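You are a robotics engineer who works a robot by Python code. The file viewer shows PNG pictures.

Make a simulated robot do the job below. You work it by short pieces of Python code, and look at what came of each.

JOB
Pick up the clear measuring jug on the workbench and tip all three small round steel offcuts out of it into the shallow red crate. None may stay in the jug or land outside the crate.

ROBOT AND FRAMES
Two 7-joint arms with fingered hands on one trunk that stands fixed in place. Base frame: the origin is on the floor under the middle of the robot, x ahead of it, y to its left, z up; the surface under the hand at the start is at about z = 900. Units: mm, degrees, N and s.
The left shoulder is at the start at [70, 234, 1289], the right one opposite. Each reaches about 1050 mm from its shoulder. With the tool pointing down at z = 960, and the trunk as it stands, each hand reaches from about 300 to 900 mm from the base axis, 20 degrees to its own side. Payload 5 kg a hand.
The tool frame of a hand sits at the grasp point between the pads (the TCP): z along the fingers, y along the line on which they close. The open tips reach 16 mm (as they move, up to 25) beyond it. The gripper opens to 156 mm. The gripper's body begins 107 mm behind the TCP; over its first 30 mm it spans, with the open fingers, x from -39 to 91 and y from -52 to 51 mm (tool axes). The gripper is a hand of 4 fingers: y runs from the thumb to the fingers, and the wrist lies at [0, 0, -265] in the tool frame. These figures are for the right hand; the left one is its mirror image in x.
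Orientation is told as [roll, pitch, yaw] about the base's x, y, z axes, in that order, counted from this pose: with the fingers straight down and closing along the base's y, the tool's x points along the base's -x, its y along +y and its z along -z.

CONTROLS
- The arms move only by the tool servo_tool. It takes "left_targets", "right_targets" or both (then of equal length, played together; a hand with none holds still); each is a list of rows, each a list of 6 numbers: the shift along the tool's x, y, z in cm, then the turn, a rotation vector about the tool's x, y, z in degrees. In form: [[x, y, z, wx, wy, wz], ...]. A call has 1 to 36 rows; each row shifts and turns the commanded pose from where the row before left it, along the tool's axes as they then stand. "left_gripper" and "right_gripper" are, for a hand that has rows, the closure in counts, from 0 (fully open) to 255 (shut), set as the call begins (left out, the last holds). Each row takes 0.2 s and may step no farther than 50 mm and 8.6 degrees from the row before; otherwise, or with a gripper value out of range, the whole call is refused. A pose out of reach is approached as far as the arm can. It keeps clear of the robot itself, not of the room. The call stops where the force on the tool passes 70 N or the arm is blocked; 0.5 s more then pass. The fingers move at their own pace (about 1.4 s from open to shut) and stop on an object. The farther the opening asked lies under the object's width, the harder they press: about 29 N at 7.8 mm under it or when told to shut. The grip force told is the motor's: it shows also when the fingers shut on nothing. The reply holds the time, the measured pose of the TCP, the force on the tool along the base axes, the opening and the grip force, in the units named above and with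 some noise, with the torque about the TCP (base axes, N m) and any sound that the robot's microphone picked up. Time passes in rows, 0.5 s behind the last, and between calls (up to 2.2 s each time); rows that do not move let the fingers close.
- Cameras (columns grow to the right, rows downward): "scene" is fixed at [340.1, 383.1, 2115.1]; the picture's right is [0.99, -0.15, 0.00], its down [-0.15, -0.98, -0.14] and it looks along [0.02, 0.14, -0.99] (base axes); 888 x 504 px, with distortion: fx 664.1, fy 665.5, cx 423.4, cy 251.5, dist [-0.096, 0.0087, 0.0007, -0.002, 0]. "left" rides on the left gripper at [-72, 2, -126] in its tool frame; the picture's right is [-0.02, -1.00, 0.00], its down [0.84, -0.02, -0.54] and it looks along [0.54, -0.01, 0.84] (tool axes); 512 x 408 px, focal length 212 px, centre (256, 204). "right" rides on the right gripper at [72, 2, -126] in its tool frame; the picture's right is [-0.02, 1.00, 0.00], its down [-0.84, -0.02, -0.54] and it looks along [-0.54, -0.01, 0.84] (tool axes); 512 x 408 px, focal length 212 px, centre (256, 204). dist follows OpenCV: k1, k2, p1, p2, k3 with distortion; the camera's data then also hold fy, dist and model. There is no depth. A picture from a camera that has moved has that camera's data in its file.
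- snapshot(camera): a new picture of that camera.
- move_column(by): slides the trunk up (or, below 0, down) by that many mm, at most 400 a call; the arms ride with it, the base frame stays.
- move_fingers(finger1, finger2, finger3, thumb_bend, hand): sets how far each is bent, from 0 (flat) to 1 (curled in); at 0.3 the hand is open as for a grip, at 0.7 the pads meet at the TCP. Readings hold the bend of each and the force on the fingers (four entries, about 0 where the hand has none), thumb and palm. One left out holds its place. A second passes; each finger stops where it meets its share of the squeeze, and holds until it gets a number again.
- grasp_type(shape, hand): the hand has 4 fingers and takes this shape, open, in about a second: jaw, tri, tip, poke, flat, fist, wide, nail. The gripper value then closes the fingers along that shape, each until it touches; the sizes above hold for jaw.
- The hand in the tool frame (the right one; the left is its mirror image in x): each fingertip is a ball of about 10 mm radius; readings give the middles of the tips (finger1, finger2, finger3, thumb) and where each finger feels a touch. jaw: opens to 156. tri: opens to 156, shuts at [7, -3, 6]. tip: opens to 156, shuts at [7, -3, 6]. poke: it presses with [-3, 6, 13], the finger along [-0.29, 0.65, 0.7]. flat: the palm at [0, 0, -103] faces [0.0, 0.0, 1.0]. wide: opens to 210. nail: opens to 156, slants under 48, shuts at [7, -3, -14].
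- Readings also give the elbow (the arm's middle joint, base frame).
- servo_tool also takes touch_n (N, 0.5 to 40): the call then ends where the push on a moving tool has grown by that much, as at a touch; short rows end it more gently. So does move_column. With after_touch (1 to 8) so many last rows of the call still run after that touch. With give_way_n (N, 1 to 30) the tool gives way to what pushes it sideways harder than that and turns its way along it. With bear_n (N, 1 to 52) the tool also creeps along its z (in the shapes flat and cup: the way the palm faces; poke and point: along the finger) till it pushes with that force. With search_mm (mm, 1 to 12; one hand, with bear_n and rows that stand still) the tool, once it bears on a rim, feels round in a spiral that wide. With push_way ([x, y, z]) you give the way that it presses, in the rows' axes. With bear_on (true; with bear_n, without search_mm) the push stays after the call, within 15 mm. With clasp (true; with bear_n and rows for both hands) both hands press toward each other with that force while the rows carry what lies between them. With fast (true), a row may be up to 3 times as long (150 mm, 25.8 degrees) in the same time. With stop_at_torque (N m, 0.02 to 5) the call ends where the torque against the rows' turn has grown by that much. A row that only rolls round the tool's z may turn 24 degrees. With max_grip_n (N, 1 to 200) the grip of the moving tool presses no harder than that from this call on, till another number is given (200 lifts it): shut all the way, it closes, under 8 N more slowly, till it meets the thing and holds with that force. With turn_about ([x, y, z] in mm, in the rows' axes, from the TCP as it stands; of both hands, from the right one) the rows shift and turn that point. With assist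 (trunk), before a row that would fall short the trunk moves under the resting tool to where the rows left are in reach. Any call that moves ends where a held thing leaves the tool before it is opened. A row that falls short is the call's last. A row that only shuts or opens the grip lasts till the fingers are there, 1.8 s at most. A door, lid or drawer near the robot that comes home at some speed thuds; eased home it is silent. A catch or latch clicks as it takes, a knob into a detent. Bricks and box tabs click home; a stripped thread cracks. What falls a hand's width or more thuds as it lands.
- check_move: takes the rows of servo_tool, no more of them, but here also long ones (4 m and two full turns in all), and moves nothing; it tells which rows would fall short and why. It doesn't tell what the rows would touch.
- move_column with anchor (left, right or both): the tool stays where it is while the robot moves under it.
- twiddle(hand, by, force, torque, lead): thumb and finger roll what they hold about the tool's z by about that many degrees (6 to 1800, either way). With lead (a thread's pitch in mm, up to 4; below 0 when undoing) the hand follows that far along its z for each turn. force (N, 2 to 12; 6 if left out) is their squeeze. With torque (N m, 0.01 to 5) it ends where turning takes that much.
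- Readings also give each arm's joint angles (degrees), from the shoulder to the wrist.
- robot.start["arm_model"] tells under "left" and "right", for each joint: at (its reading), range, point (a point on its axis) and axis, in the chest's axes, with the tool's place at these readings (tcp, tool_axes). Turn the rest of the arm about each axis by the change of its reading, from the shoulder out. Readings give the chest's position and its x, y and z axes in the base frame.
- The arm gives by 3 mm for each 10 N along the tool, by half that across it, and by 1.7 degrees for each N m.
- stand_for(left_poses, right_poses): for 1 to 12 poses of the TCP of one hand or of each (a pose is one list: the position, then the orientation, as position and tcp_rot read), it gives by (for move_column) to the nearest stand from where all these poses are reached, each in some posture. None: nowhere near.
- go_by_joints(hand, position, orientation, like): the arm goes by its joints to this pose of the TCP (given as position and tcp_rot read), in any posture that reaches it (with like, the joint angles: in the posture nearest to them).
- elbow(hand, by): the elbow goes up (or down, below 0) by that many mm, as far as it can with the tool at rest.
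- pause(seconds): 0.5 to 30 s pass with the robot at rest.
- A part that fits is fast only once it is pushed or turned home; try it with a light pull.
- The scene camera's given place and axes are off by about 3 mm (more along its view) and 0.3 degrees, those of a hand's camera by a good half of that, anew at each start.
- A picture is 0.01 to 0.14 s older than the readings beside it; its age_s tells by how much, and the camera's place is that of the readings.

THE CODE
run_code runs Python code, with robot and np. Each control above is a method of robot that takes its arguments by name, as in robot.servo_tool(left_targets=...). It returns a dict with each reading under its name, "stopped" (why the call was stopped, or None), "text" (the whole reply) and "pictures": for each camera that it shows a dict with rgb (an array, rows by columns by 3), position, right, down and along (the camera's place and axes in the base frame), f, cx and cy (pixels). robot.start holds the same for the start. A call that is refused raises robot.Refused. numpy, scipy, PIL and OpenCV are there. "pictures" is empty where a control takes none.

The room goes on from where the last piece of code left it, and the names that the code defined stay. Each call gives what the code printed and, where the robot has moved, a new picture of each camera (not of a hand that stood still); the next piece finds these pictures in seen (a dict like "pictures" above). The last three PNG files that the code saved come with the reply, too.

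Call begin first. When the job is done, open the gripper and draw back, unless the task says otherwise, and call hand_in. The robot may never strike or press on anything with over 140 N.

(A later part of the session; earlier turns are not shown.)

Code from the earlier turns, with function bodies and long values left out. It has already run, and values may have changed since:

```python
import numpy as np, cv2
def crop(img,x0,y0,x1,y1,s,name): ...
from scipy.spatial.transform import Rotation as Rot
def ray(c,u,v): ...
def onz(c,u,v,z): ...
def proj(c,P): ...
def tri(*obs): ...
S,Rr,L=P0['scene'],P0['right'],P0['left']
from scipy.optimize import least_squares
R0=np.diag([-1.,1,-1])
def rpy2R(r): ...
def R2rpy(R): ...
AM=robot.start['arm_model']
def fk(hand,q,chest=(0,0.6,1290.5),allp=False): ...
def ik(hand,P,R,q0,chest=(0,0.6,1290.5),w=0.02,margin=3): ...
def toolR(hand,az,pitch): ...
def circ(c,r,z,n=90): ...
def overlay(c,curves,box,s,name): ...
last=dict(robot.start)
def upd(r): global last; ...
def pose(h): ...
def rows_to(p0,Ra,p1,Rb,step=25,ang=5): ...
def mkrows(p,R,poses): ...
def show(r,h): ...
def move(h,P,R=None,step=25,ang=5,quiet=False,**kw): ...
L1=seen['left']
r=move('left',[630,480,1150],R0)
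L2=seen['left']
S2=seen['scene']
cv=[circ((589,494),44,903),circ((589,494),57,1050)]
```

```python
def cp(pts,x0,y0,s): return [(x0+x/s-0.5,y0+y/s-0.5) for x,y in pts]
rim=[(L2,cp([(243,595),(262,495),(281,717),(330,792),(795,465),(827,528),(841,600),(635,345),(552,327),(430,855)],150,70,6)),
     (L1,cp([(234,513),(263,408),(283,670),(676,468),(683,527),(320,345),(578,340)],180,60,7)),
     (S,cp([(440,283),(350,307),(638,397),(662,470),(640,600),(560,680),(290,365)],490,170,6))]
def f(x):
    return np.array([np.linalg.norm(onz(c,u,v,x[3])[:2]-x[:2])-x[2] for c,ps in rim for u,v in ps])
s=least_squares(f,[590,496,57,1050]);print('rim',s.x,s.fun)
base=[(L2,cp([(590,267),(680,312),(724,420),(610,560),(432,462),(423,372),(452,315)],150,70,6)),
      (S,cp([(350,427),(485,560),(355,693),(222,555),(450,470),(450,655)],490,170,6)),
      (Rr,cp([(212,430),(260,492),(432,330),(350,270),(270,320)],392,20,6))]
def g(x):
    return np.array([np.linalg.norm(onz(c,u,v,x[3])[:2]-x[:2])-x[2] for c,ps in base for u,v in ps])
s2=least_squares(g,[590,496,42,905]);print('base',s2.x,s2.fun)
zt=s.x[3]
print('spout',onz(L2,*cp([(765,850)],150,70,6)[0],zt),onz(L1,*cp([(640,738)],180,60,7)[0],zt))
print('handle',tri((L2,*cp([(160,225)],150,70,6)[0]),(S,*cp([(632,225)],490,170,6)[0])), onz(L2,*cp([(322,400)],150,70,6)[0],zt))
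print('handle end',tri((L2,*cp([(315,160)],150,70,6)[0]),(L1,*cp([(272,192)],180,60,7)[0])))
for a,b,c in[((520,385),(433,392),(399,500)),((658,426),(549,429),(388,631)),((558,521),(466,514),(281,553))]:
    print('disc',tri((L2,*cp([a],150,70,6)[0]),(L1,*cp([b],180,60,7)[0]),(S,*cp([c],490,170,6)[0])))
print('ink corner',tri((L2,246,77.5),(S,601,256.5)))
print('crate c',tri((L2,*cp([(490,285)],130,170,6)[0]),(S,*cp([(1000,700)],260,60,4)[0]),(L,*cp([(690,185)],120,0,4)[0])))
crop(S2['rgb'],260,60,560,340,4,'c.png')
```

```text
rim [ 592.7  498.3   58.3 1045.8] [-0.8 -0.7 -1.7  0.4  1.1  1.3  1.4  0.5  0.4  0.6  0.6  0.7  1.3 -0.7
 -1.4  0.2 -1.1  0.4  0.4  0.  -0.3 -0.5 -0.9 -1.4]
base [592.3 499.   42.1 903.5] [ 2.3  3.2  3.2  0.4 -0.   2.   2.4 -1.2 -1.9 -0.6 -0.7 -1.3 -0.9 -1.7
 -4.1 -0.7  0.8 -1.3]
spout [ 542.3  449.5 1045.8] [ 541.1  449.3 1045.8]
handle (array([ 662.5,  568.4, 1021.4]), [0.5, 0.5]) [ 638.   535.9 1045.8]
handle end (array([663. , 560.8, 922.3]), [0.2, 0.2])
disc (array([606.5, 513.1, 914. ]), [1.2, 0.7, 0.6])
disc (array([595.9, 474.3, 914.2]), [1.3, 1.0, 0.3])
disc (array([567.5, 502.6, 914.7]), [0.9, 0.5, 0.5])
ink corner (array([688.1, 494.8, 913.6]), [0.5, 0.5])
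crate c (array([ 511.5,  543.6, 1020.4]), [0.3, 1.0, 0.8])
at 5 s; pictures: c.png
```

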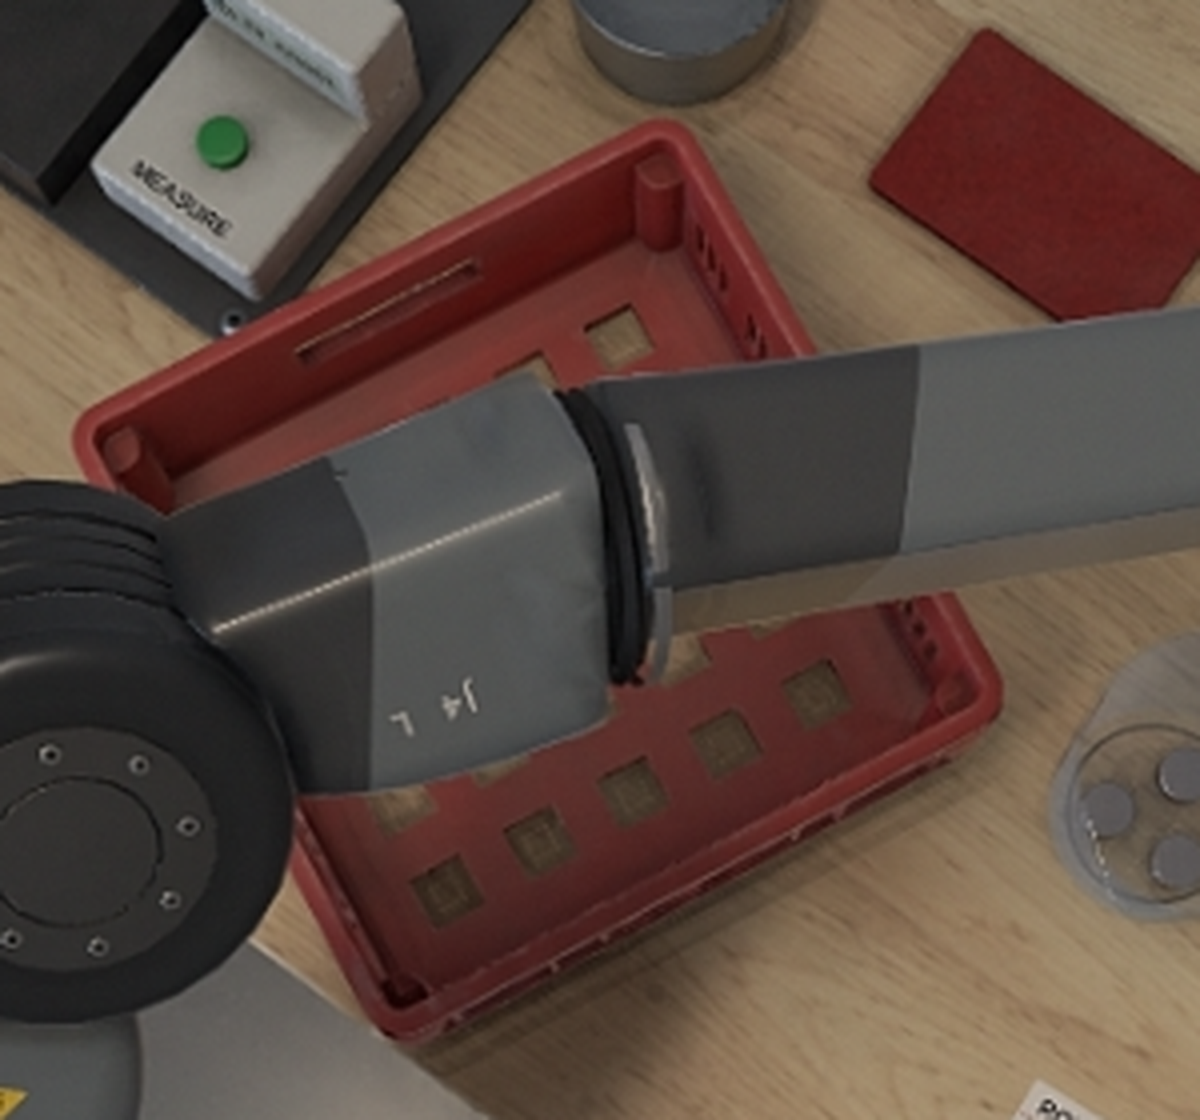

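```python
J=np.array([592.5,498.5])
ed={'near':[(450,1012),(980,727)],'left':[(80,465),(365,1010)],'far':[(100,400),(640,123)],'right':[(700,135),(995,665)]}
E={k:[onz(S2,u,v,1020)[:2] for u,v in cp(p,260,60,4)] for k,p in ed.items()}
for k,(a,b) in E.items(): print(k,a,b,np.degrees(np.arctan2(*(b-a)[::-1])))
print('hole centre',onz(S,*cp([(533,610)],260,60,4)[0],905),onz(S,*cp([(446,891)],260,60,4)[0],905),onz(S2,*cp([(619,338)],260,60,4)[0],905))
print('hole size',np.linalg.norm(onz(S,*cp([(410,875)],260,60,4)[0],905)-onz(S,*cp([(458,852)],260,60,4)[0],905)))
import itertools,time
rng=np.random.default_rng(0)
def multi(hand,P,R,chest,n=8):
    rg=np.array(AM[hand]['range']);out=[]
    for i in range(n):
        q,e,a=ik(hand,P,R,rng.uniform(rg[:,0],rg[:,1])*0.7,chest,w=0.005)
        if e<3 and a<1: out.append(q)
    return out
t0=time.time()
for hand in('right','left'):
  for az in(85,100):
    for pitch in(10,25):
      for cz in(1290,1150):
        ch=np.array([0,0,cz]);P=np.r_[J,985];R=toolR(hand,az,pitch)
        qs=multi(hand,P,R,ch,5)
        print(hand,az,pitch,cz,len(qs))
        for q in qs[:2]: print('    ',q,fk(hand,q,ch,True)[2][3])
print(time.time()-t0)
```

```text
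near [265.  450.9] [500.8 534.5] 19.522981002165785
left [141.8 703.9] [230.5 457. ] -70.23580443175437
far [153.7 730.9] [400.4 818.1] 19.471263123262883
right [425.3 808.8] [511.5 559.5] -70.93087966737441
hole centre [321.5 636.1 905. ] [263.1 512.9 905. ] [380.7 759.4 905. ]
hole size 24.30110862557606
right 85 10 1290 2
     [  79.9  -15.7 -121.5   60.4   74.    20.9  109.1] [ 392.5 -111.9 1215.3]
     [ 60.6 -12.7 -98.3  49.8   4.4  18.4 149.5] [ 360.1 -124.9 1121.4]
right 85 10 1150 5
     [  62.7  -10.6  -77.7   54.8  -52.5   23.1 -161.6] [ 374.7 -137.5 1000.7]
     [  52.4  -15.6  -59.1   52.9  -80.1   32.9 -154.6] [ 342.2 -112.1  961.6]
right 85 25 1290 5
     [ 52.8 -16.1 -69.4  62.3  69.8 -35.5  61.3] [ 339.  -106.8 1100.5]
     [  66.4  -14.9  -93.8   43.5  -46.8   24.4 -159.1] [ 372.3 -111.6 1155.5]
right 85 25 1150 4
     [ 54.4 -20.  -56.7  69.9  58.2 -50.6  69.7] [341.1 -87.8 978. ]
     [ 54.4 -20.  -56.7  69.9  58.2 -50.6  69.7] [341.1 -87.9 978. ]
right 100 10 1290 0
right 100 10 1150 3
     [  77.7  -16.1 -102.4   41.7    0.6   40.1  169. ] [ 389.6 -105.8 1073.4]
     [  77.7  -16.1 -102.4   41.7    0.6   40.1  169. ] [ 389.6 -105.8 1073.4]
right 100 25 1290 0
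right 100 25 1150 3
     [ 71.1 -20.  -62.9  52.6  97.1 -52.3  43.5] [ 377.6  -86.2 1060.5]
     [ 71.1 -20.  -62.9  52.6  97.1 -52.3  43.5] [ 377.6  -86.2 1060.5]
left 85 10 1290 5
     [  7.    6.1  -1.1 107.6 106.7  92.4 -24.3] [144.8 270.  947.2]
     [ 102.2   41.6 -135.4   91.3 -137.   112.    46.9] [ 346.5  449.3 1326.2]
left 85 10 1150 4
     [ 16.4  19.4  -6.4 117.  116.2 106.6 -37.9] [195.2 346.8 840.4]
     [ 17.  -20.   11.7 118.   88.3  73.9 -44.5] [197.5 119.5 841.5]
left 85 25 1290 5
     [ 15.4 -20.   16.3  93.4 -83.6 -76.2 158.9] [188.8 121.8 977.1]
     [ 11.9 -13.5  14.1 112.8 106.4  82.4 -38.3] [171.8 159.  960.6]
left 85 25 1150 5
     [ 22.6 -13.   12.3 119.4 103.8  89.8 -53.8] [231.8 161.  845. ]
     [ 23.6  -8.7   5.9 100.4 -74.1 -92.8 144.8] [239.1 183.4 844.5]
left 100 10 1290 4
     [ 21.7 -20.   18.6  94.   76.5  83.9 -19.6] [221.9 123.  991.4]
     [ 21.7 -20.   18.6  94.   76.5  83.9 -19.6] [221.9 123.  991.4]
left 100 10 1150 5
     [ 25.2  11.1  -5.6 104.2 101.4 112.  -36.7] [246.2 297.8 851.4]
     [ 26.4  -4.4   4.4  84.4 -88.8 -98.9 160.6] [255.2 208.9 850.9]
left 100 25 1290 3
     [ 24.1 -20.   20.9 100.6  90.3  87.5 -29.2] [234.4 124.2 997.6]
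     [ 19.9   9.8  -0.4  99.5 118.  112.  -23. ] [218.7 293.1 975.8]
left 100 25 1150 4
     [ -49.6  144.    29.1   87.4 -103.   105.2   40.4] [ 312.   426.9 1318.6]
     [ 124.7   43.  -139.8   87.9 -112.3  112.    38.2] [ 307.   457.6 1284. ]
9.658978939056396
at 5 s; pictures: none, as the robot has not moved
```

```python
ca=np.radians(19.5);e1=np.array([np.cos(ca),np.sin(ca),0]);e2=np.array([-np.sin(ca),np.cos(ca),0])
a_lo=np.mean([p@e1[:2] for p in E['left']]);a_hi=np.mean([p@e1[:2] for p in E['right']])
b_lo=np.mean([p@e2[:2] for p in E['near']]);b_hi=np.mean([p@e2[:2] for p in E['far']])
C=e1*(a_lo+a_hi)/2+e2*(b_lo+b_hi)/2;HA=(a_hi-a_lo)/2;HB=(b_hi-b_lo)/2
print(C,HA,HB)
def sdbox(p,c,h):
    q=np.abs(p-c)-h;return np.linalg.norm(np.maximum(q,0),axis=1)+np.minimum(q.max(1),0)
def crate_d(P):
    p=np.stack([(P-C)@e1,(P-C)@e2,P[:,2]],1);t=7
    d=[sdbox(p,[s*(HA-t),0,961],[t,HB,61]) for s in(-1,1)]+[sdbox(p,[0,s*(HB-t),961],[HA,t,61]) for s in(-1,1)]
    return np.min(d,0),P[:,2]-908
def handpts(gap):
    pts=[]
    for x in(-22,22):
        for s in(-1,1):
            K=np.array([[x,s*42,-110],[x,s*(gap/2+16),-45],[x,s*(gap/2+10),14 if gap<150 else 6]]);rr=[16,14,11]
            for i in range(2):
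                for t in np.linspace(0,1,6): pts.append(np.r_[K[i]*(1-t)+K[i+1]*t,rr[i]*(1-t)+rr[i+1]*t])
    for x in(-30,0,30):
        for y in(-46,0,46):
            for z in(-115,-135,-155): pts.append([x,y,z,14])
    for x in(55,80): pts.append([x,0,-126,25])
    for z in range(-170,-290,-20): pts.append([0,0,z,58])
    return np.array(pts)
# jug points in a frame with origin at its base centre, base axes
jp=[np.c_[circ((0,0),46+12.5*h/146,h,36),np.zeros(36)] for h in np.linspace(0,146,8)]
hd=np.array([np.cos(np.radians(43)),np.sin(np.radians(43)),0])
jp.append(np.array([np.r_[hd*r+[0,0,z],11] for r,z in[(65,135),(80,135),(95,125),(97,100),(97,70),(95,40),(95,22)]]))
jp.append(np.array([np.r_[-hd*71+[0,0,146],2]]))
jp=np.vstack(jp);JB=np.r_[J,900]
def grasp(az,p,z,depth):
    R=toolR('right',az,p);a=np.array([np.cos(np.radians(az)),np.sin(np.radians(az)),0])
    return np.r_[J,z]+R[:,2]*depth,R
for az in(85,90,93,96,100):
    P,R=grasp(az,15,980,0);o=[]
    for gap in(156,135,106):
        H=handpts(gap);W=H[:,:3]@R.T+P
        hp=jp[-8:-1]
        o.append((round((crate_d(W)[0]-H[:,3]).min()),round((np.linalg.norm(W[:,None]-(hp[:,:3]+JB)[None],axis=2)-H[:,3:4]-11).min())))
    print(az,o)
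def pourpose(Pg,Rg,az,phi,daz,th,lip):
    d=np.array([np.cos(np.radians(az+phi)),np.sin(np.radians(az+phi)),0])
    Q=Rot.from_euler('z',daz,degrees=True).as_matrix()@Rot.from_rotvec(np.cross([0,0,1],d)*np.radians(th)).as_matrix()
    lip0=JB+d*58+[0,0,146]
    return lip+Q@(Pg-lip0),Q@Rg
def clear(P,R,Pg,Rg):
    H=handpts(106);jt=np.c_[(jp[:,:3]+JB-Pg)@Rg,jp[:,3]]
    A=np.vstack([H,jt]);W=A[:,:3]@R.T+P;d,f=crate_d(W)
    return min((d-A[:,3]).min(),(f-A[:,3]).min())
Pg,Rg=grasp(92,15,980,0)
for phi in(30,45,60,90):
  for daz in(-40,-20,0,20):
    o=[]
    dd=np.array([np.cos(np.radians(92+phi+daz)),np.sin(np.radians(92+phi+daz)),0])
    for th in(45,70,90,110,135):
        for z in range(930,1250,10):
            P,R=pourpose(Pg,Rg,92,phi,daz,th,C+dd*40+[0,0,z])
            if clear(P,R,Pg,Rg)>20:break
        o.append(z)
    print(phi,daz,o)
```

```text
[327.2 632.6   0. ] 150.32319498922453 150.471574518387
85 [(7, 43), (4, 32), (11, 29)]
90 [(13, 35), (10, 25), (14, 26)]
93 [(18, 31), (13, 21), (17, 23)]
96 [(22, 26), (17, 17), (20, 20)]
100 [(28, 20), (22, 12), (24, 16)]
30 -40 [1100, 1060, 1010, 950, 990]
30 -20 [1090, 1040, 930, 950, 990]
30 0 [1100, 1050, 1000, 950, 1000]
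30 20 [1110, 1060, 1020, 970, 1000]
45 -40 [1090, 1040, 950, 970, 1000]
45 -20 [1090, 1040, 950, 960, 1010]
45 0 [1100, 1050, 990, 960, 1010]
45 20 [1100, 1040, 990, 970, 1010]
60 -40 [1090, 1030, 980, 990, 1030]
60 -20 [1090, 1050, 980, 990, 1030]
60 0 [1080, 1030, 980, 990, 1020]
60 20 [1090, 1050, 980, 990, 1020]
90 -40 [1090, 1070, 1050, 1050, 1060]
90 -20 [1090, 1070, 1050, 1050, 1060]
90 0 [1090, 1070, 1050, 1050, 1060]
90 20 [1090, 1070, 1050, 1050, 1050]
at 5 s; pictures: none, as the robot has not moved
```

```python
def plan(Pg,Rg,az,phi,daz,off=35):
    dd=np.array([np.cos(np.radians(az+phi+daz)),np.sin(np.radians(az+phi+daz)),0])
    W=[(Pg,Rg),(Pg+[0,0,160],Rg)]
    for th,z,o in[(0,1206,-20),(25,1165,0),(45,1120,15),(60,1085,25),(75,1045,off),(88,1010,off),(100,995,off),(112,995,off),(124,1005,off),(135,1025,off)]:
        W.append(pourpose(Pg,Rg,az,phi,daz,th,C+dd*o+[0,0,z]))
    return W
for cz in(1200,):
  ch=np.array([0,0,cz])
  qs=multi('right',Pg,Rg,ch,12)
  for q in qs: print(q,fk('right',q,ch,True)[2][3])
  for phi,daz in[(50,-20),(50,-35)]:
    W=plan(Pg,Rg,92,phi,daz)
    print([round(clear(P,R,Pg,Rg)) for P,R in W])
    for q0 in([75,-10,-110,45,60,25,110],[70,-10,-90,45,-40,25,-150],[70,-15,-90,50,100,-30,60]):
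        q=np.array(q0,float);print(cz,phi,daz)
        for P,R in W:
            q,e,a=ik('right',P,R,q,ch,w=0.05);print('  ',q,round(e,1),round(a,1),fk('right',q,ch,True)[2][3],P)
```

```text
169. ] [ 360.9 -107.2 1045.8]
[  78.6  -12.4 -108.3   52.5    6.5   24.6  166.5] [ 397.6 -127.8 1123.6]
[  80.2  -12.5 -110.5   53.6   12.    24.1  163.5] [ 399.3 -127.6 1131.4]
[  77.3  -12.4 -106.3   51.6    1.9   25.1  169. ] [ 396.  -127.6 1117.2]
[-8, 55, 41, 38, 26, 22, 22, 22, 32, 42, 38, 34]
1200 50 -20
   [  93.8  -16.6 -127.1   60.9   56.4   25.8  139.1] 0.0 0.0 [ 399.8 -108.6 1202.1] [592.5 498.5 980. ]
   [ 112.3  -14.7 -125.6   66.8   56.4   27.   154.1] 0.0 0.0 [ 385.3 -119.  1309. ] [ 592.5  498.5 1140. ]
   [ 87.1 -18.1 -95.7  92.7  15.  -39.8 169. ] 0.0 0.0 [ 393.1  -93.6 1180.4] [ 368.5  566.5 1140. ]
   [105.7 -20.  -96.4  94.   42.3 -45.  148.2] 14.3 2.8 [ 378.   -83.  1282.8] [ 369.8  564.4 1129.7]
   [109.4 -20.  -95.5  95.5  51.7 -50.4 130.6] 43.4 9.3 [ 371.8  -82.9 1303.1] [ 365.7  571.  1114.3]
   [110.  -20.  -95.3  96.7  53.6 -54.5 119.6] 68.7 15.6 [ 370.6  -82.9 1306.5] [ 359.6  580.8 1102.2]
   [106.9 -20.  -95.7  98.2  50.4 -59.  109. ] 96.5 23.1 [ 375.9  -83.  1290. ] [ 350.4  595.5 1083.9]
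   [100.7 -20.  -96.5  99.2  43.5 -64.2  98.8] 116.8 29.4 [ 384.   -83.  1255.8] [ 344.6  604.7 1065.7]
   [ 97.8 -20.  -97.  100.1  38.2 -67.7  89.3] 135.9 35.2 [ 386.5  -83.  1239.3] [ 337.7  615.7 1063.6]
   [ 98.1 -20.  -97.3 101.   34.6 -69.9  79.9] 155.1 40.8 [ 386.3  -83.  1240.8] [ 329.5  628.8 1073.5]
   [ 99.7 -20.  -97.6 101.9  31.  -71.3  70. ] 173.6 46.1 [ 385.1  -83.1 1249.6] [ 320.4  643.4 1090. ]
   [109.9 -20.  -97.3 103.1  35.1 -69.7  63.5] 190.3 50.1 [ 371.3  -83.1 1304.7] [ 311.6  657.5 1112.7]
1200 50 -20
   [  60.7  -15.8  -74.6   42.7  -53.6   36.1 -169. ] 0.1 0.0 [ 361.5 -107.8 1046.4] [592.5 498.5 980. ]
   [  76.1  -13.6  -74.5   48.9  -54.9   37.6 -150.7] 0.0 0.0 [ 396.2 -120.3 1128.5] [ 592.5  498.5 1140. ]
   [  73.5  -20.   -73.9   84.8 -148.3   43.8  -51.3] 0.2 0.1 [ 378.6  -84.  1117.9] [ 368.5  566.5 1140. ]
   [ 103.5  -20.   -85.1   80.1 -122.1   44.3  -57.6] 19.2 3.7 [ 379.3  -82.9 1277.5] [ 369.8  564.4 1129.7]
   [ 106.8  -20.   -85.9   80.3 -116.6   50.   -72.8] 48.3 10.4 [ 374.6  -82.9 1294.3] [ 365.7  571.  1114.3]
   [ 106.9  -20.   -85.8   81.6 -117.3   54.4  -82.5] 73.2 16.8 [ 374.4  -82.9 1295. ] [ 359.6  580.8 1102.2]
   [ 102.6  -20.   -84.9   84.  -123.6   59.3  -92.2] 100.2 24.3 [ 380.5  -82.9 1272.5] [ 350.4  595.5 1083.9]
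   [  93.9  -20.   -83.6   87.1 -135.1   65.3 -102.4] 119.4 30.6 [ 387.9  -83.  1225.6] [ 344.6  604.7 1065.7]
   [  86.2  -20.   -82.4   90.3 -146.6   70.2 -113.4] 137.2 36.4 [ 388.5  -83.1 1183.4] [ 337.7  615.7 1063.6]
   [  77.6  -20.   -81.7   94.  -160.4   74.1 -126.9] 154.8 42.0 [ 382.5  -83.1 1136.3] [ 329.5  628.8 1073.5]
   [  81.8  -20.   -82.3   95.  -161.    74.3 -136. ] 172.8 47.1 [ 386.3  -83.1 1159.1] [ 320.4  643.4 1090. ]
   [  87.4  -20.   -82.5   95.9 -161.    74.  -144.7] 188.3 51.3 [ 388.7  -83.1 1189.7] [ 311.6  657.5 1112.7]
1200 50 -20
   [ 66.1 -11.8 -74.8  62.4 106.6 -30.5  41.4] 0.0 0.0 [ 381.9 -130.8 1071.5] [592.5 498.5 980. ]
   [ 80.5 -10.1 -73.1  68.3 105.  -32.9  58.8] 0.0 0.0 [ 407.1 -141.2 1153.3] [ 592.5  498.5 1140. ]
   [ 69.5 -20.  -87.6  92.6  13.8 -45.6 148.9] 0.2 0.1 [ 369.   -82.8 1089.5] [ 368.5  566.5 1140. ]
   [105.5 -20.  -96.4  94.   42.3 -45.1 148. ] 14.3 2.8 [ 378.2  -83.  1282. ] [ 369.8  564.4 1129.7]
   [109.4 -20.  -95.5  95.5  51.7 -50.4 130.6] 43.4 9.3 [ 371.8  -82.9 1303.1] [ 365.7  571.  1114.3]
   [110.  -20.  -95.3  96.7  53.6 -54.5 119.6] 68.7 15.6 [ 370.6  -82.9 1306.5] [ 359.6  580.8 1102.2]
   [106.9 -20.  -95.7  98.2  50.4 -59.  109. ] 96.5 23.1 [ 375.9  -83.  1290. ] [ 350.4  595.5 1083.9]
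   [100.7 -20.  -96.5  99.2  43.5 -64.2  98.8] 116.8 29.4 [ 384.   -83.  1255.8] [ 344.6  604.7 1065.7]
   [ 97.8 -20.  -97.  100.1  38.2 -67.7  89.3] 135.9 35.2 [ 386.5  -83.  1239.3] [ 337.7  615.7 1063.6]
   [ 98.1 -20.  -97.3 101.   34.6 -69.9  79.9] 155.1 40.8 [ 386.3  -83.  1240.8] [ 329.5  628.8 1073.5]
   [ 99.7 -20.  -97.6 101.9  31.  -71.3  70. ] 173.6 46.1 [ 385.1  -83.1 1249.6] [ 320.4  643.4 1090. ]
   [109.9 -20.  -97.3 103.1  35.1 -69.7  63.5] 190.3 50.1 [ 371.3  -83.1 1304.7] [ 311.6  657.5 1112.7]
[-8, 55, 40, 41, 29, 24, 24, 24, 32, 46, 35, 34]
1200 50 -35
   [  93.8  -16.6 -127.1   60.9   56.4   25.8  139.1] 0.0 0.0 [ 399.8 -108.6 1202.1] [592.5 498.5 980. ]
   [ 112.3  -14.7 -125.6   66.8   56.4   27.   154.1] 0.0 0.0 [ 385.3 -119.  1309. ] [ 592.5  498.5 1140. ]
   [ 78.2 -20.  -93.7  97.3   7.3 -57.7 169. ] 19.1 4.5 [ 381.7  -82.8 1132.9] [ 350.  558. 1140.]
   [110.4 -20.  -96.6  99.5  41.  -54.9 162.8] 35.5 8.0 [ 370.2  -83.  1307.6] [ 350.7  555.7 1129.7]
   [115.2 -20.  -95.2  99.5  54.  -56.9 144.7] 62.3 14.6 [ 359.7  -82.9 1333.4] [ 348.4  563.1 1114.3]
   [116.2 -20.  -94.6  99.6  58.7 -59.4 132.5] 87.2 21.2 [ 357.2  -82.9 1338.6] [ 345.   574.1 1102.2]
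   [113.4 -20.  -94.7 100.1  58.  -62.7 120.9] 115.5 29.0 [ 363.7  -82.9 1324.1] [ 340.   590.8 1083.9]
   [108.2 -20.  -95.3 100.7  53.6 -67.1 110.6] 137.0 35.6 [ 373.8  -82.9 1297.1] [ 336.8  601.1 1065.7]
   [107.7 -20.  -95.5 101.2  51.8 -69.5 101.4] 157.6 41.7 [ 374.7  -83.  1294. ] [ 333.   613.6 1063.6]
   [111.7 -20.  -95.4 101.9  52.8 -70.2  92.6] 178.6 47.5 [ 367.3  -82.9 1315.3] [ 328.5  628.4 1073.5]
   [118.6 -20.  -95.1 102.6  55.1 -69.7  83.5] 199.4 52.9 [ 351.4  -82.9 1350.1] [ 323.4  644.8 1090. ]
   [129.  -20.  -94.5 103.3  59.7 -67.6  75. ] 217.5 57.0 [ 319.2  -82.9 1399. ] [ 318.6  660.7 1112.7]
1200 50 -35
   [  60.7  -15.8  -74.6   42.7  -53.6   36.1 -169. ] 0.1 0.0 [ 361.5 -107.8 1046.4] [592.5 498.5 980. ]
   [  76.1  -13.6  -74.5   48.9  -54.9   37.6 -150.7] 0.0 0.0 [ 396.2 -120.3 1128.5] [ 592.5  498.5 1140. ]
   [  90.2  -20.   -81.8   92.  -156.    54.9  -19.6] 19.2 4.3 [ 388.9  -83.1 1205.9] [ 350.  558. 1140.]
   [ 107.1  -20.   -84.3   86.5 -129.    54.8  -39.7] 39.4 9.0 [ 373.8  -83.  1297.1] [ 350.7  555.7 1129.7]
   [ 111.8  -20.   -85.8   84.3 -117.6   56.9  -57. ] 66.7 15.8 [ 365.   -82.9 1321. ] [ 348.4  563.1 1114.3]
   [ 112.6  -20.   -86.2   83.8 -114.4   59.5  -68.6] 91.5 22.4 [ 363.4  -82.9 1324.9] [ 345.   574.1 1102.2]
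   [ 108.9  -20.   -85.8   84.7 -117.6   63.2  -79.7] 119.4 30.3 [ 370.8  -82.9 1305.9] [ 340.   590.8 1083.9]
   [ 101.8  -20.   -84.7   86.6 -125.8   68.4  -89.9] 140.0 36.9 [ 381.5  -82.9 1268.3] [ 336.8  601.1 1065.7]
   [  98.5  -20.   -83.9   88.1 -131.5   71.8  -99.7] 159.8 43.1 [ 384.8  -83.  1250.9] [ 333.   613.6 1063.6]
   [  99.1  -20.   -83.6   89.4 -134.8   73.8 -109.6] 180.0 49.1 [ 384.3  -83.  1254. ] [ 328.5  628.4 1073.5]
   [  99.6  -20.   -83.1   91.  -139.5   75.5 -121. ] 199.3 54.8 [ 383.7  -83.  1257.3] [ 323.4  644.8 1090. ]
   [ 107.6  -20.   -83.3   91.1 -136.9   74.4 -130. ] 216.6 59.2 [ 372.8  -83.  1300.1] [ 318.6  660.7 1112.7]
1200 50 -35
   [ 66.1 -11.8 -74.8  62.4 106.6 -30.5  41.4] 0.0 0.0 [ 381.9 -130.8 1071.5] [592.5 498.5 980. ]
   [ 80.5 -10.1 -73.1  68.3 105.  -32.9  58.8] 0.0 0.0 [ 407.1 -141.2 1153.3] [ 592.5  498.5 1140. ]
   [ 78.2 -20.  -93.7  97.3   7.3 -57.7 169. ] 19.2 4.5 [ 381.7  -82.8 1133. ] [ 350.  558. 1140.]
   [110.4 -20.  -96.6  99.5  41.  -54.9 162.8] 35.5 8.0 [ 370.2  -83.  1307.6] [ 350.7  555.7 1129.7]
   [115.2 -20.  -95.2  99.5  54.  -56.9 144.7] 62.3 14.6 [ 359.7  -82.9 1333.4] [ 348.4  563.1 1114.3]
   [116.2 -20.  -94.6  99.6  58.7 -59.4 132.5] 87.2 21.2 [ 357.2  -82.9 1338.5] [ 345.   574.1 1102.2]
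   [113.4 -20.  -94.7 100.1  58.  -62.7 120.9] 115.5 29.0 [ 363.7  -82.9 1324.1] [ 340.   590.8 1083.9]
   [108.2 -20.  -95.3 100.7  53.6 -67.1 110.6] 137.0 35.6 [ 373.8  -82.9 1297.1] [ 336.8  601.1 1065.7]
   [107.7 -20.  -95.5 101.2  51.8 -69.5 101.4] 157.6 41.7 [ 374.7  -83.  1294. ] [ 333.   613.6 1063.6]
   [111.7 -20.  -95.4 101.9  52.8 -70.2  92.6] 178.6 47.5 [ 367.3  -82.9 1315.3] [ 328.5  628.4 1073.5]
   [118.6 -20.  -95.1 102.6  55.1 -69.7  83.5] 199.4 52.9 [ 351.4  -82.9 1350.1] [ 323.4  644.8 1090. ]
   [129.  -20.  -94.5 103.3  59.7 -67.6  75. ] 217.5 57.0 [ 319.2  -82.9 1399. ] [ 318.6  660.7 1112.7]
at 5 s; pictures: none, as the robot has not moved
```

```python
def pour2(Pg,Rg,az,phi,azt,th,lip):
    P,R=pourpose(Pg,Rg,az,phi,0,th,lip)
    a=np.degrees(np.arctan2(R[1,2],R[0,2]))
    return pourpose(Pg,Rg,az,phi,azt-a,th,lip)
def plan2(Pg,Rg,az,phi,azt,L0,zs):
    W=[(Pg,Rg),(Pg+[0,0,160],Rg)]
    for th,z in zs: W.append(pour2(Pg,Rg,az,phi,azt,th,L0+[0,0,z]))
    return W
for phi in(50,60):
 for azt in(90,100):
  for L0 in(C,C-e1*20,C-e1*20+e2*20):
    o=[]
    for th in(25,45,60,75,88,100,112,124,135):
        for z in range(930,1250,10):
            P,R=pour2(Pg,Rg,92,phi,azt,th,L0+[0,0,z])
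            if clear(P,R,Pg,Rg)>22:break
        o.append(z)
    print(phi,azt,L0,o)
zs=[(0,1206),(25,1165),(45,1120),(60,1085),(75,1045),(88,1010),(100,995),(112,995),(124,1005),(135,1025)]
for cz in(1200,):
    ch=np.array([0,0,cz])
    W=plan2(Pg,Rg,92,50,98,C-e1*20+e2*10,zs)
    print([round(clear(P,R,Pg,Rg)) for P,R in W])
    for q0 in([75,-10,-110,45,60,25,110],[70,-10,-90,45,-40,25,-150],[70,-15,-90,50,100,-30,60]):
        q=np.array(q0,float);print(cz)
        for P,R in W:
            q,e,a=ik('right',P,R,q,ch,w=0.05);print('  ',q,round(e,1),round(a,1),fk('right',q,ch,True)[2][3],P)
```

```text
50 90 [327.2 632.6   0. ] [1150, 1120, 1110, 1080, 1040, 1010, 980, 990, 1010]
50 90 [308.3 626.    0. ] [1150, 1110, 1090, 1070, 1040, 1010, 970, 990, 1010]
50 90 [301.6 644.8   0. ] [1140, 1110, 1090, 1070, 1040, 1010, 970, 970, 1000]
50 100 [327.2 632.6   0. ] [1150, 1130, 1110, 1080, 1040, 1010, 980, 990, 1020]
50 100 [308.3 626.    0. ] [1140, 1110, 1100, 1070, 1040, 1000, 970, 990, 1020]
50 100 [301.6 644.8   0. ] [1140, 1110, 1100, 1070, 1040, 1000, 970, 980, 1010]
60 90 [327.2 632.6   0. ] [1150, 1130, 1110, 1080, 1040, 1010, 990, 1000, 1020]
60 90 [308.3 626.    0. ] [1140, 1110, 1090, 1070, 1040, 1010, 990, 1000, 1020]
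60 90 [301.6 644.8   0. ] [1130, 1110, 1090, 1070, 1040, 1010, 980, 990, 1020]
60 100 [327.2 632.6   0. ] [1150, 1130, 1110, 1080, 1040, 1010, 990, 1000, 1030]
60 100 [308.3 626.    0. ] [1140, 1110, 1100, 1070, 1040, 1000, 990, 1000, 1030]
60 100 [301.6 644.8   0. ] [1140, 1110, 1100, 1070, 1040, 1000, 980, 990, 1010]
[-8, 55, 60, 49, 32, 19, 10, 8, 20, 50, 43, 38]
1200
   [  93.8  -16.6 -127.1   60.9   56.4   25.8  139.1] 0.0 0.0 [ 399.8 -108.6 1202.1] [592.5 498.5 980. ]
   [ 112.3  -14.7 -125.6   66.8   56.4   27.   154.1] 0.0 0.0 [ 385.3 -119.  1309. ] [ 592.5  498.5 1140. ]
   [ 96.5 -20.  -97.1  82.8  66.7  -7.5 121.4] 1.1 0.1 [ 387.3  -83.  1231.9] [ 354.2  604.6 1140. ]
   [ 98.5 -20.  -89.8  80.6  91.  -26.2  75.8] 18.9 2.7 [ 385.2  -82.8 1247.5] [ 378.8  603.3 1129.7]
   [ 98.8 -20.  -89.8  80.   91.2 -30.8  53.5] 43.9 7.0 [ 385.   -82.8 1249.3] [ 391.   618.5 1114.3]
   [ 97.3 -20.  -90.4  80.6  87.9 -30.9  36.2] 63.3 10.0 [ 386.3  -82.8 1240.2] [ 391.1  637.4 1102.2]
   [ 93.4 -20.  -91.5  81.9  81.5 -29.2  19.1] 77.4 11.5 [ 388.3  -82.8 1218.3] [ 381.1  655.6 1083.9]
   [ 88.6 -20.  -92.6  83.   74.4 -26.9   5.4] 81.4 11.0 [ 388.7  -82.8 1190.9] [ 366.2  664.9 1065.7]
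   [ 85.9 -20.  -93.3  83.9  68.9 -24.2  -5.2] 77.3 9.4 [ 387.8  -82.8 1175.3] [ 350.4  666.2 1063.6]
   [ 84.6 -20.  -93.9  84.9  63.6 -20.8 -13.1] 66.6 6.9 [ 387.2  -82.9 1167.8] [ 335.   661.  1073.5]
   [ 83.5 -20.  -94.6  85.6  56.1 -16.8 -17.5] 51.7 4.2 [ 386.5  -82.9 1161.6] [ 320.7  651.2 1090. ]
   [ 82.4 -20.  -95.   85.7  45.2 -12.7 -16.9] 36.4 2.0 [ 385.7  -82.9 1155.2] [ 308.8  639.6 1112.7]
1200
   [  60.7  -15.8  -74.6   42.7  -53.6   36.1 -169. ] 0.1 0.0 [ 361.5 -107.8 1046.4] [592.5 498.5 980. ]
   [  76.1  -13.6  -74.5   48.9  -54.9   37.6 -150.7] 0.0 0.0 [ 396.2 -120.3 1128.5] [ 592.5  498.5 1140. ]
   [  97.2  -20.  -103.4   74.2   -1.3    5.6 -169. ] 6.2 0.6 [ 387.5  -83.6 1232.5] [ 354.2  604.6 1140. ]
   [ 100.3  -20.   -98.3   65.   -45.    23.6 -147.4] 26.2 3.6 [ 384.6  -83.1 1252.5] [ 378.8  603.3 1129.7]
   [  99.8  -20.   -96.7   63.6  -53.4   28.8 -163.1] 51.3 7.9 [ 384.8  -83.  1250.8] [ 391.   618.5 1114.3]
   [  95.6  -20.   -91.7   64.9  -71.8   31.4 -169. ] 71.3 11.4 [ 387.3  -82.8 1230.5] [ 391.1  637.4 1102.2]
   [  93.2  -20.   -90.2   69.8  -92.6   29.  -169. ] 85.6 16.4 [ 388.3  -82.8 1217.9] [ 381.1  655.6 1083.9]
   [  93.2  -20.   -92.6   73.8 -107.3   23.1 -169. ] 90.0 19.2 [ 388.4  -82.8 1216.2] [ 366.2  664.9 1065.7]
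   [  95.   -20.   -95.1   76.3 -118.4   16.7 -169. ] 87.4 19.2 [ 387.9  -82.9 1225.3] [ 350.4  666.2 1063.6]
   [  97.4  -20.   -96.5   77.8 -128.2   10.8 -169. ] 79.2 16.6 [ 386.7  -83.  1237.7] [ 335.   661.  1073.5]
   [  99.   -20.   -96.4   78.6 -137.8    6.2 -169. ] 66.2 12.4 [ 385.5  -83.  1246.4] [ 320.7  651.2 1090. ]
   [  99.7  -20.   -94.9   79.1 -146.5    3.5 -169. ] 50.7 7.8 [ 384.8  -82.9 1250.8] [ 308.8  639.6 1112.7]
1200
   [ 66.1 -11.8 -74.8  62.4 106.6 -30.5  41.4] 0.0 0.0 [ 381.9 -130.8 1071.5] [592.5 498.5 980. ]
   [ 80.5 -10.1 -73.1  68.3 105.  -32.9  58.8] 0.0 0.0 [ 407.1 -141.2 1153.3] [ 592.5  498.5 1140. ]
   [ 87.9 -20.  -90.3  82.8  71.  -15.9 107.6] 0.7 0.1 [ 388.6  -82.8 1188.2] [ 354.2  604.6 1140. ]
   [ 98.5 -20.  -89.8  80.6  91.  -26.2  75.8] 18.9 2.7 [ 385.3  -82.8 1247.4] [ 378.8  603.3 1129.7]
   [ 98.8 -20.  -89.8  80.   91.2 -30.8  53.5] 43.9 7.0 [ 385.   -82.8 1249.3] [ 391.   618.5 1114.3]
   [ 97.3 -20.  -90.4  80.6  87.9 -30.9  36.2] 63.3 10.0 [ 386.3  -82.8 1240.2] [ 391.1  637.4 1102.2]
   [ 93.4 -20.  -91.5  81.9  81.5 -29.2  19.1] 77.4 11.5 [ 388.3  -82.8 1218.3] [ 381.1  655.6 1083.9]
   [ 88.6 -20.  -92.6  83.   74.4 -26.9   5.4] 81.4 11.0 [ 388.7  -82.8 1190.9] [ 366.2  664.9 1065.7]
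   [ 85.9 -20.  -93.3  83.9  68.9 -24.2  -5.2] 77.3 9.4 [ 387.8  -82.8 1175.3] [ 350.4  666.2 1063.6]
   [ 84.6 -20.  -93.9  84.9  63.6 -20.8 -13.1] 66.6 6.9 [ 387.2  -82.9 1167.8] [ 335.   661.  1073.5]
   [ 83.5 -20.  -94.6  85.6  56.1 -16.8 -17.5] 51.7 4.2 [ 386.5  -82.9 1161.6] [ 320.7  651.2 1090. ]
   [ 82.4 -20.  -95.   85.7  45.2 -12.7 -16.9] 36.4 2.0 [ 385.7  -82.9 1155.2] [ 308.8  639.6 1112.7]
at 5 s; pictures: none, as the robot has not moved
```

```python
def handpts(gap):
    pts=[]
    for x in(-22,22):
        for s in(-1,1):
            K=np.array([[x,s*42,-110],[x,s*(gap/2+16),-45],[x,s*(gap/2+10),14 if gap<150 else 6]]);rr=[16,14,11]
            for i in range(2):
                for t in np.linspace(0,1,6): pts.append(np.r_[K[i]*(1-t)+K[i+1]*t,rr[i]*(1-t)+rr[i+1]*t])
    for x in(-30,0,30):
        for y in(-46,0,46):
            for z in(-115,-135,-155): pts.append([x,y,z,14])
    for x in(-55,-80): pts.append([x,0,-126,25])
    for z in range(-170,-290,-20): pts.append([0,0,z,58])
    return np.array(pts)
def grasp(az,p,z,depth):
    R=toolR('left',az,p);return np.r_[J,z]+R[:,2]*depth,R
def plan(Pg,Rg,az,phi,daz,zs):
    dd=np.array([np.cos(np.radians(az+phi+daz)),np.sin(np.radians(az+phi+daz)),0])
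    W=[(Pg,Rg),(Pg+[0,0,160],Rg)]
    for th,z,o in zs: W.append(pourpose(Pg,Rg,az,phi,daz,th,C+dd*o+[0,0,z]))
    return W
zs=[(0,1206,-20),(25,1165,0),(45,1120,15),(60,1085,25),(75,1045,35),(88,1010,35),(100,995,35),(112,995,35),(124,1005,35),(135,1025,35)]
Pg,Rg=grasp(91,20,980,0)
rg=np.array(AM['left']['range'])
for cz in(1400,):
  ch=np.array([0,0,cz])
  qs=multi('left',Pg,Rg,ch,14)
  for q in qs: print(q,fk('left',q,ch,True)[2][3])
  for phi,daz in[(50,-20),(50,0)]:
    W=plan(Pg,Rg,91,phi,daz,zs)
    print(phi,daz,[round(clear(P,R,Pg,Rg)) for P,R in W])
    for q0 in([15,0,0,80,100,80,-30],[-45,140,25,80,-100,100,40],[100,40,-130,80,-120,105,40]):
        q=np.array(q0,float);print(cz)
        for P,R in W:
            q,e,a=ik('left',P,R,q,ch,w=0.05);print('  ',q,round(e,1),round(a,1),fk('left',q,ch,True)[2][3])
```

```text
[  71.9   47.6 -115.9   90.7   35.9 -112.  -121. ] [ 311.2  473.  1306.3]
[  79.7   43.9 -113.8   78.6 -143.1  108.    44.9] [ 336.9  455.5 1338.4]
[  71.9   47.6 -115.9   90.7   35.9 -112.  -121. ] [ 311.2  473.  1306.3]
[  76.7   45.1 -109.    79.1 -146.6  109.4   43.2] [ 329.9  460.6 1327.8]
[ 14.1 -20.   21.5  94.9  90.6  74.2 -17.8] [ 181.1  124.5 1083.4]
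[ 12.3 -14.9  16.9  94.9  95.5  78.7 -17.6] [ 173.6  152.  1072.8]
[ 14.1 -20.   21.5  94.9  90.6  74.2 -17.8] [ 181.1  124.5 1083.4]
50 -20 [-8, 55, 41, 38, 27, 22, 22, 22, 32, 41, 26, 23]
1400
   [ 10.4  -5.4   9.1  94.6 104.4  86.8 -16.1] 0.0 0.0 [ 165.   205.2 1061.5]
   [ 15.6  -5.8   7.7 109.7 102.9  93.2 -35.4] 0.0 0.0 [ 195.4  202.1 1071.8]
   [-42.8  55.2  23.7 141.  161.  108.4  -2.2] 32.8 7.8 [ -37.2  529.3 1240.5]
   [-19.6   9.9  34.8 141.  161.   91.  -32.5] 58.5 11.4 [ -19.9  312.4 1068.1]
   [ 26.3 -20.   68.4 141.  161.   98.1 -80.1] 45.7 15.2 [ 231.4  141.8 1100. ]
   [  77.6  -17.6  114.5  141.   161.    94.4 -123.1] 32.4 6.6 [ 402.9  155.6 1313.1]
   [  83.4   -9.2  122.3  141.   161.   101.6 -124.3] 3.5 0.8 [ 416.7  204.5 1342.3]
   [  82.     0.9  124.5  134.8  156.9  110.9 -121.1] 0.0 0.0 [ 414.7  265.8 1333.2]
   [  94.1   16.8  125.9  130.   137.8  112.  -127.6] 0.0 0.0 [ 399.   360.2 1404.9]
   [ 104.1   30.2  123.9  124.6  121.6  112.  -127.7] 0.0 0.0 [ 355.4  433.7 1453. ]
   [ 113.8   41.5  120.6  118.8  108.7  112.  -123.3] 0.0 0.0 [ 300.   487.4 1483.8]
   [ 125.1   50.1  115.5  113.8   98.8  112.  -116.5] 0.0 0.0 [ 243.7  521.7 1505.4]
1400
   [ -63.   144.    21.1   94.8 -113.2   80.3   56.9] 47.8 13.5 [ 343.1  430.2 1505.1]
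   [ -60.8  144.    30.7   91.  -114.2  101.5   47.5] 0.0 0.0 [ 340.2  426.2 1519.2]
   [ -26.8  144.   -12.7  140.9 -135.1   85.7   70.8] 0.1 0.0 [ 224.8  445.6 1635.6]
   [  -8.1  144.   -26.1  141.  -134.1   60.6   75.2] 17.3 3.9 [ 137.8  451.4 1669.1]
   [  64.6  135.1  -84.1  141.  -136.2   47.6   35.3] 13.0 3.0 [-132.9  504.3 1500. ]
   [  65.1  142.7  -90.9  139.1 -132.3   29.    36.6] 0.0 0.0 [-165.8  472.2 1509.2]
   [  48.9  142.1  -90.6  130.7 -125.8    2.4   44.4] 0.0 0.0 [-124.4  474.7 1569. ]
   [  42.1  138.   -93.6  123.1 -128.   -15.6   55.5] 0.0 0.0 [ -92.1  492.8 1576.2]
   [  39.7  134.5  -96.6  116.  -130.4  -30.3   65.8] 0.0 0.0 [ -75.5  506.6 1569.5]
   [  39.6  131.6 -100.   109.1 -131.8  -43.7   75.5] 0.0 0.0 [ -67.9  517.5 1557.6]
   [  41.3  128.7 -103.7  102.2 -131.8  -56.1   84.4] 0.0 0.0 [ -64.7  527.2 1541.7]
   [  43.4  126.8 -106.8   96.6 -130.6  -66.4   92.8] 0.0 0.0 [ -64.5  533.4 1528.2]
1400
   [  91.    36.5 -133.5   76.7 -127.7  100.9   51.6] 0.0 0.0 [ 366.6  423.4 1383.1]
   [ 110.8   45.6 -134.2   92.1 -126.8  110.1   42.5] 0.0 0.0 [ 323.4  467.9 1472.2]
   [ -23.9  138.   -13.7  141.  -138.    89.    66.2] 1.1 0.3 [ 202.6  473.9 1621.5]
   [  -8.1  144.   -26.1  141.  -134.1   60.6   75.2] 17.3 3.9 [ 137.8  451.4 1669.1]
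   [  64.6  135.1  -84.1  141.  -136.2   47.6   35.3] 13.0 3.0 [-132.9  504.3 1500. ]
   [  65.1  142.7  -90.9  139.1 -132.3   29.    36.6] 0.0 0.0 [-165.8  472.2 1509.2]
   [  48.9  142.1  -90.6  130.7 -125.8    2.4   44.4] 0.0 0.0 [-124.4  474.7 1569. ]
   [  42.1  138.   -93.6  123.1 -128.   -15.6   55.5] 0.0 0.0 [ -92.1  492.8 1576.2]
   [  39.7  134.5  -96.6  116.  -130.4  -30.3   65.8] 0.0 0.0 [ -75.5  506.6 1569.5]
   [  39.6  131.6 -100.   109.1 -131.8  -43.7   75.5] 0.0 0.0 [ -67.9  517.5 1557.6]
   [  41.3  128.7 -103.7  102.2 -131.8  -56.1   84.4] 0.0 0.0 [ -64.7  527.2 1541.7]
   [  43.4  126.8 -106.8   96.6 -130.6  -66.4   92.8] 0.0 0.0 [ -64.5  533.4 1528.2]
50 0 [-8, 55, 45, 38, 27, 24, 25, 26, 38, 37, 25, 23]
1400
   [ 10.4  -5.4   9.1  94.6 104.4  86.8 -16.1] 0.0 0.0 [ 165.   205.2 1061.5]
   [ 15.6  -5.8   7.7 109.7 102.9  93.2 -35.4] 0.0 0.0 [ 195.4  202.1 1071.8]
   [-15.9   2.6  21.2 141.  123.5  92.1 -38.4] 0.2 0.1 [   3.1  261.1 1054.7]
   [-21.8  23.6  31.4 141.  161.  104.7 -11.8] 9.2 2.1 [ -21.3  389.5 1097.1]
   [ -5.2  -7.5  45.6 141.  161.   89.4 -29.7] 27.6 5.3 [  61.1  210.9 1048. ]
   [ 13.5 -20.   59.9 141.  161.   89.3 -42.5] 27.9 10.9 [ 165.2  139.9 1073.4]
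   [  98.6  -11.8  128.2  141.   161.    76.7 -116.8] 24.7 4.0 [ 418.1  186.6 1432.4]
   [ 104.8    1.7  134.4  141.   161.    85.8 -123.5] 4.3 0.8 [ 414.5  267.1 1467.9]
   [ 103.3   11.4  133.7  138.1  155.7   97.  -120.4] 0.0 0.0 [ 405.6  326.1 1456.5]
   [ 101.7   20.4  132.2  134.2  149.2  107.6 -115.8] 0.0 0.0 [ 388.3  378.8 1443.7]
   [ 109.1   32.9  128.9  131.   136.   112.  -116.1] 0.0 0.0 [ 342.1  445.6 1472.8]
   [ 122.3   43.9  121.6  128.5  121.9  112.  -115.7] 0.0 0.0 [ 276.3  497.2 1510.6]
1400
   [ -63.   144.    21.1   94.8 -113.2   80.3   56.9] 47.8 13.5 [ 343.1  430.2 1505.1]
   [ -60.8  144.    30.7   91.  -114.2  101.5   47.5] 0.0 0.0 [ 340.2  426.2 1519.2]
   [ -32.   136.    -3.4  124.5 -119.1   93.9   62.7] 0.0 0.0 [ 230.6  478.9 1595.9]
   [ -11.1  134.7  -18.7  132.1 -122.    75.    73.8] 0.0 0.0 [ 146.2  490.3 1629.5]
   [   3.   137.7  -34.8  137.2 -130.1   55.7   87.1] 0.0 0.0 [  83.9  483.3 1648.7]
   [  13.4  139.   -49.   140.  -143.    42.4   99.8] 0.0 0.0 [  33.2  482.5 1647.3]
   [  31.6  137.3  -70.5  140.4 -161.    31.5  109.5] 0.0 0.0 [ -45.2  494.1 1608.1]
   [  62.   139.9  -97.2  135.8 -161.    18.9   94.8] 0.1 0.0 [-151.   484.5 1512.7]
   [  70.6  144.  -106.   130.8 -161.     5.    94.7] 2.1 0.6 [-183.9  465.2 1479.8]
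   [  68.1  144.  -112.3  121.7 -130.5  -16.4   70. ] 0.1 0.0 [-182.1  464.2 1488.1]
   [  66.9  143.5 -114.9  117.  -131.6  -30.3   79.5] 0.0 0.0 [-179.3  465.9 1491.3]
   [  67.5  143.6 -117.1  113.1 -131.8  -41.2   87.8] 0.0 0.0 [-181.4  465.  1488.1]
1400
   [  91.    36.5 -133.5   76.7 -127.7  100.9   51.6] 0.0 0.0 [ 366.6  423.4 1383.1]
   [ 110.8   45.6 -134.2   92.1 -126.8  110.1   42.5] 0.0 0.0 [ 323.4  467.9 1472.2]
   [ -22.7  107.7   -1.4  127.2 -140.5  112.    45.7] 0.5 0.2 [ 141.   568.2 1485.4]
   [   1.9  120.4  -25.3  133.  -129.9   85.4   64.8] 0.0 0.0 [  94.   543.3 1567. ]
   [  14.6  130.1  -41.8  137.5 -132.3   61.6   79. ] 0.0 0.0 [  40.7  515.9 1609.4]
   [  22.9  135.3  -55.2  139.7 -141.6   45.    91.3] 0.0 0.0 [  -2.9  499.6 1619.9]
   [  36.1  136.9  -73.4  140.  -158.4   31.4  104.2] 0.0 0.0 [ -61.   496.2 1595.8]
   [  62.1  139.9  -97.2  135.8 -161.    18.9   94.8] 0.0 0.0 [-151.   484.5 1512.6]
   [  70.6  144.  -106.   130.8 -161.     5.    94.7] 2.1 0.6 [-183.9  465.2 1479.8]
   [  68.1  144.  -112.3  121.7 -130.5  -16.4   70. ] 0.1 0.0 [-182.1  464.2 1488.1]
   [  66.9  143.5 -114.9  117.  -131.6  -30.3   79.5] 0.0 0.0 [-179.3  465.9 1491.3]
   [  67.5  143.6 -117.1  113.1 -131.8  -41.2   87.8] 0.0 0.0 [-181.4  465.  1488.1]
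at 5 s; pictures: none, as the robot has not moved
```

```python
_m=AM['left'];_ax=np.array(_m['axis']);_ax/=np.linalg.norm(_ax,axis=1)[:,None];_pt=np.array(_m['point']);_at=np.array(_m['at'])
_K=[np.array([[0,-a[2],a[1]],[a[2],0,-a[0]],[-a[1],a[0],0]]) for a in _ax];_K2=[k@k for k in _K]
def fkj(q,ch):
    R=np.eye(3);t=np.array(ch,float);A=[];Pp=[]
    for i in range(7):
        A.append(R@_ax[i]);Pp.append(R@_pt[i]+t);th=np.radians(q[i]-_at[i])
        Ri=np.eye(3)+np.sin(th)*_K[i]+(1-np.cos(th))*_K2[i];t=t+R@(_pt[i]-Ri@_pt[i]);R=R@Ri
    P=R@np.array(_m['tcp'])+t;A=np.array(A);Pp=np.array(Pp)
    return P,R@np.array(_m['tool_axes']).T,np.vstack([np.cross(A,P-Pp).T/250,A.T]),Pp
def track(W,q,ch,it=5):
    out=[];q=np.array(q,float)
    for k,(P,R) in enumerate(W):
        for i in range(it if k else 40):
            p,r,Jm,pp=fkj(q,ch);e=np.r_[(P-p)/250,Rot.from_matrix(R@r.T).as_rotvec()]
            Ji=Jm.T@np.linalg.inv(Jm@Jm.T+1e-4*np.eye(6))
            g=np.exp(-(q-rg[:,0])/12)-np.exp(-(rg[:,1]-q)/12)
            n=(np.eye(7)-Ji@Jm)@g*20;n=n*min(1,2/(np.abs(n).max()+1e-9))
            dq=np.degrees(Ji@e);dq*=min(1,15/np.abs(dq).max());q=q+dq+n
        out.append((q.copy(),min((q-rg[:,0]).min(),(rg[:,1]-q).min()),pp[3]))
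    return out
def dense(W,step=40,ang=8):
    o=[W[0]]
    for a,b in zip(W[:-1],W[1:]): o+=rows_to(a[0],a[1],b[0],b[1],step,ang)
    return o
def plan3(Pg,Rg,az,phi,azt0,azt1,L0,zs):
    W=[(Pg,Rg),(Pg+[0,0,160],Rg)]
    for th,z in zs: W.append(pour2(Pg,Rg,az,phi,azt0+(azt1-azt0)*min(1,th/100),th,L0+[0,0,z]))
    return W
zs=[(0,1206),(25,1165),(45,1130),(60,1105),(75,1075),(88,1040),(100,1010),(112,995),(124,1000),(135,1015)]
res=[];t0=time.time()
for p in(15,22):
  Pg,Rg=grasp(90,p,975,0)
  for cz in(1200,1300,1400,1500):
    for phi in(50,):
      for a0,a1 in[(90,90),(75,75),(90,60),(70,40),(90,30)]:
        W=dense(plan3(Pg,Rg,90,phi,a0,a1,C+e2*15,zs))
        for nm,q0 in(('A',[15,0,0,80,100,80,-30]),('C',[-45,140,25,80,-100,100,40]),('B',[100,40,-130,80,-120,105,40])):
            o=track(W,q0,[0,0,cz],4);res.append((round(min(x[1] for x in o),1),nm,p,cz,phi,a0,a1,round(min(x[2][2] for x in o))))
res.sort(reverse=True)
for nm in'ABC':
    for r_ in [x for x in res if x[1]==nm][:8]:print(r_)
print(time.time()-t0)
```

```text
(np.float64(12.9), 'A', 15, 1500, 50, 90, 90, 1147)
(np.float64(10.8), 'A', 22, 1500, 50, 90, 90, 1147)
(np.float64(4.4), 'A', 15, 1500, 50, 75, 75, 1149)
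(np.float64(3.5), 'A', 22, 1500, 50, 75, 75, 1149)
(np.float64(2.6), 'A', 15, 1400, 50, 90, 90, 1047)
(np.float64(1.3), 'A', 22, 1400, 50, 90, 90, 1047)
(np.float64(-4.3), 'A', 15, 1300, 50, 90, 90, 947)
(np.float64(-4.5), 'A', 22, 1300, 50, 90, 90, 948)
(np.float64(-7.6), 'B', 22, 1300, 50, 75, 75, 1237)
(np.float64(-9.1), 'B', 15, 1400, 50, 90, 90, 1359)
(np.float64(-9.2), 'B', 22, 1300, 50, 90, 90, 1252)
(np.float64(-10.0), 'B', 22, 1200, 50, 75, 75, 1095)
(np.float64(-11.2), 'B', 15, 1200, 50, 75, 75, 1088)
(np.float64(-11.6), 'B', 15, 1300, 50, 90, 90, 1239)
(np.float64(-12.0), 'B', 15, 1300, 50, 90, 60, 1239)
(np.float64(-12.3), 'B', 22, 1400, 50, 90, 90, 1370)
(np.float64(3.0), 'C', 22, 1200, 50, 90, 90, 1328)
(np.float64(3.0), 'C', 15, 1200, 50, 90, 90, 1328)
(np.float64(-4.4), 'C', 15, 1200, 50, 75, 75, 1309)
(np.float64(-4.5), 'C', 22, 1300, 50, 90, 90, 1372)
(np.float64(-5.5), 'C', 15, 1300, 50, 90, 90, 1372)
(np.float64(-5.5), 'C', 15, 1300, 50, 75, 75, 1372)
(np.float64(-5.8), 'C', 22, 1200, 50, 75, 75, 1313)
(np.float64(-7.6), 'C', 22, 1300, 50, 75, 75, 1388)
10.103652000427246
at 5 s; pictures: none, as the robot has not moved
```

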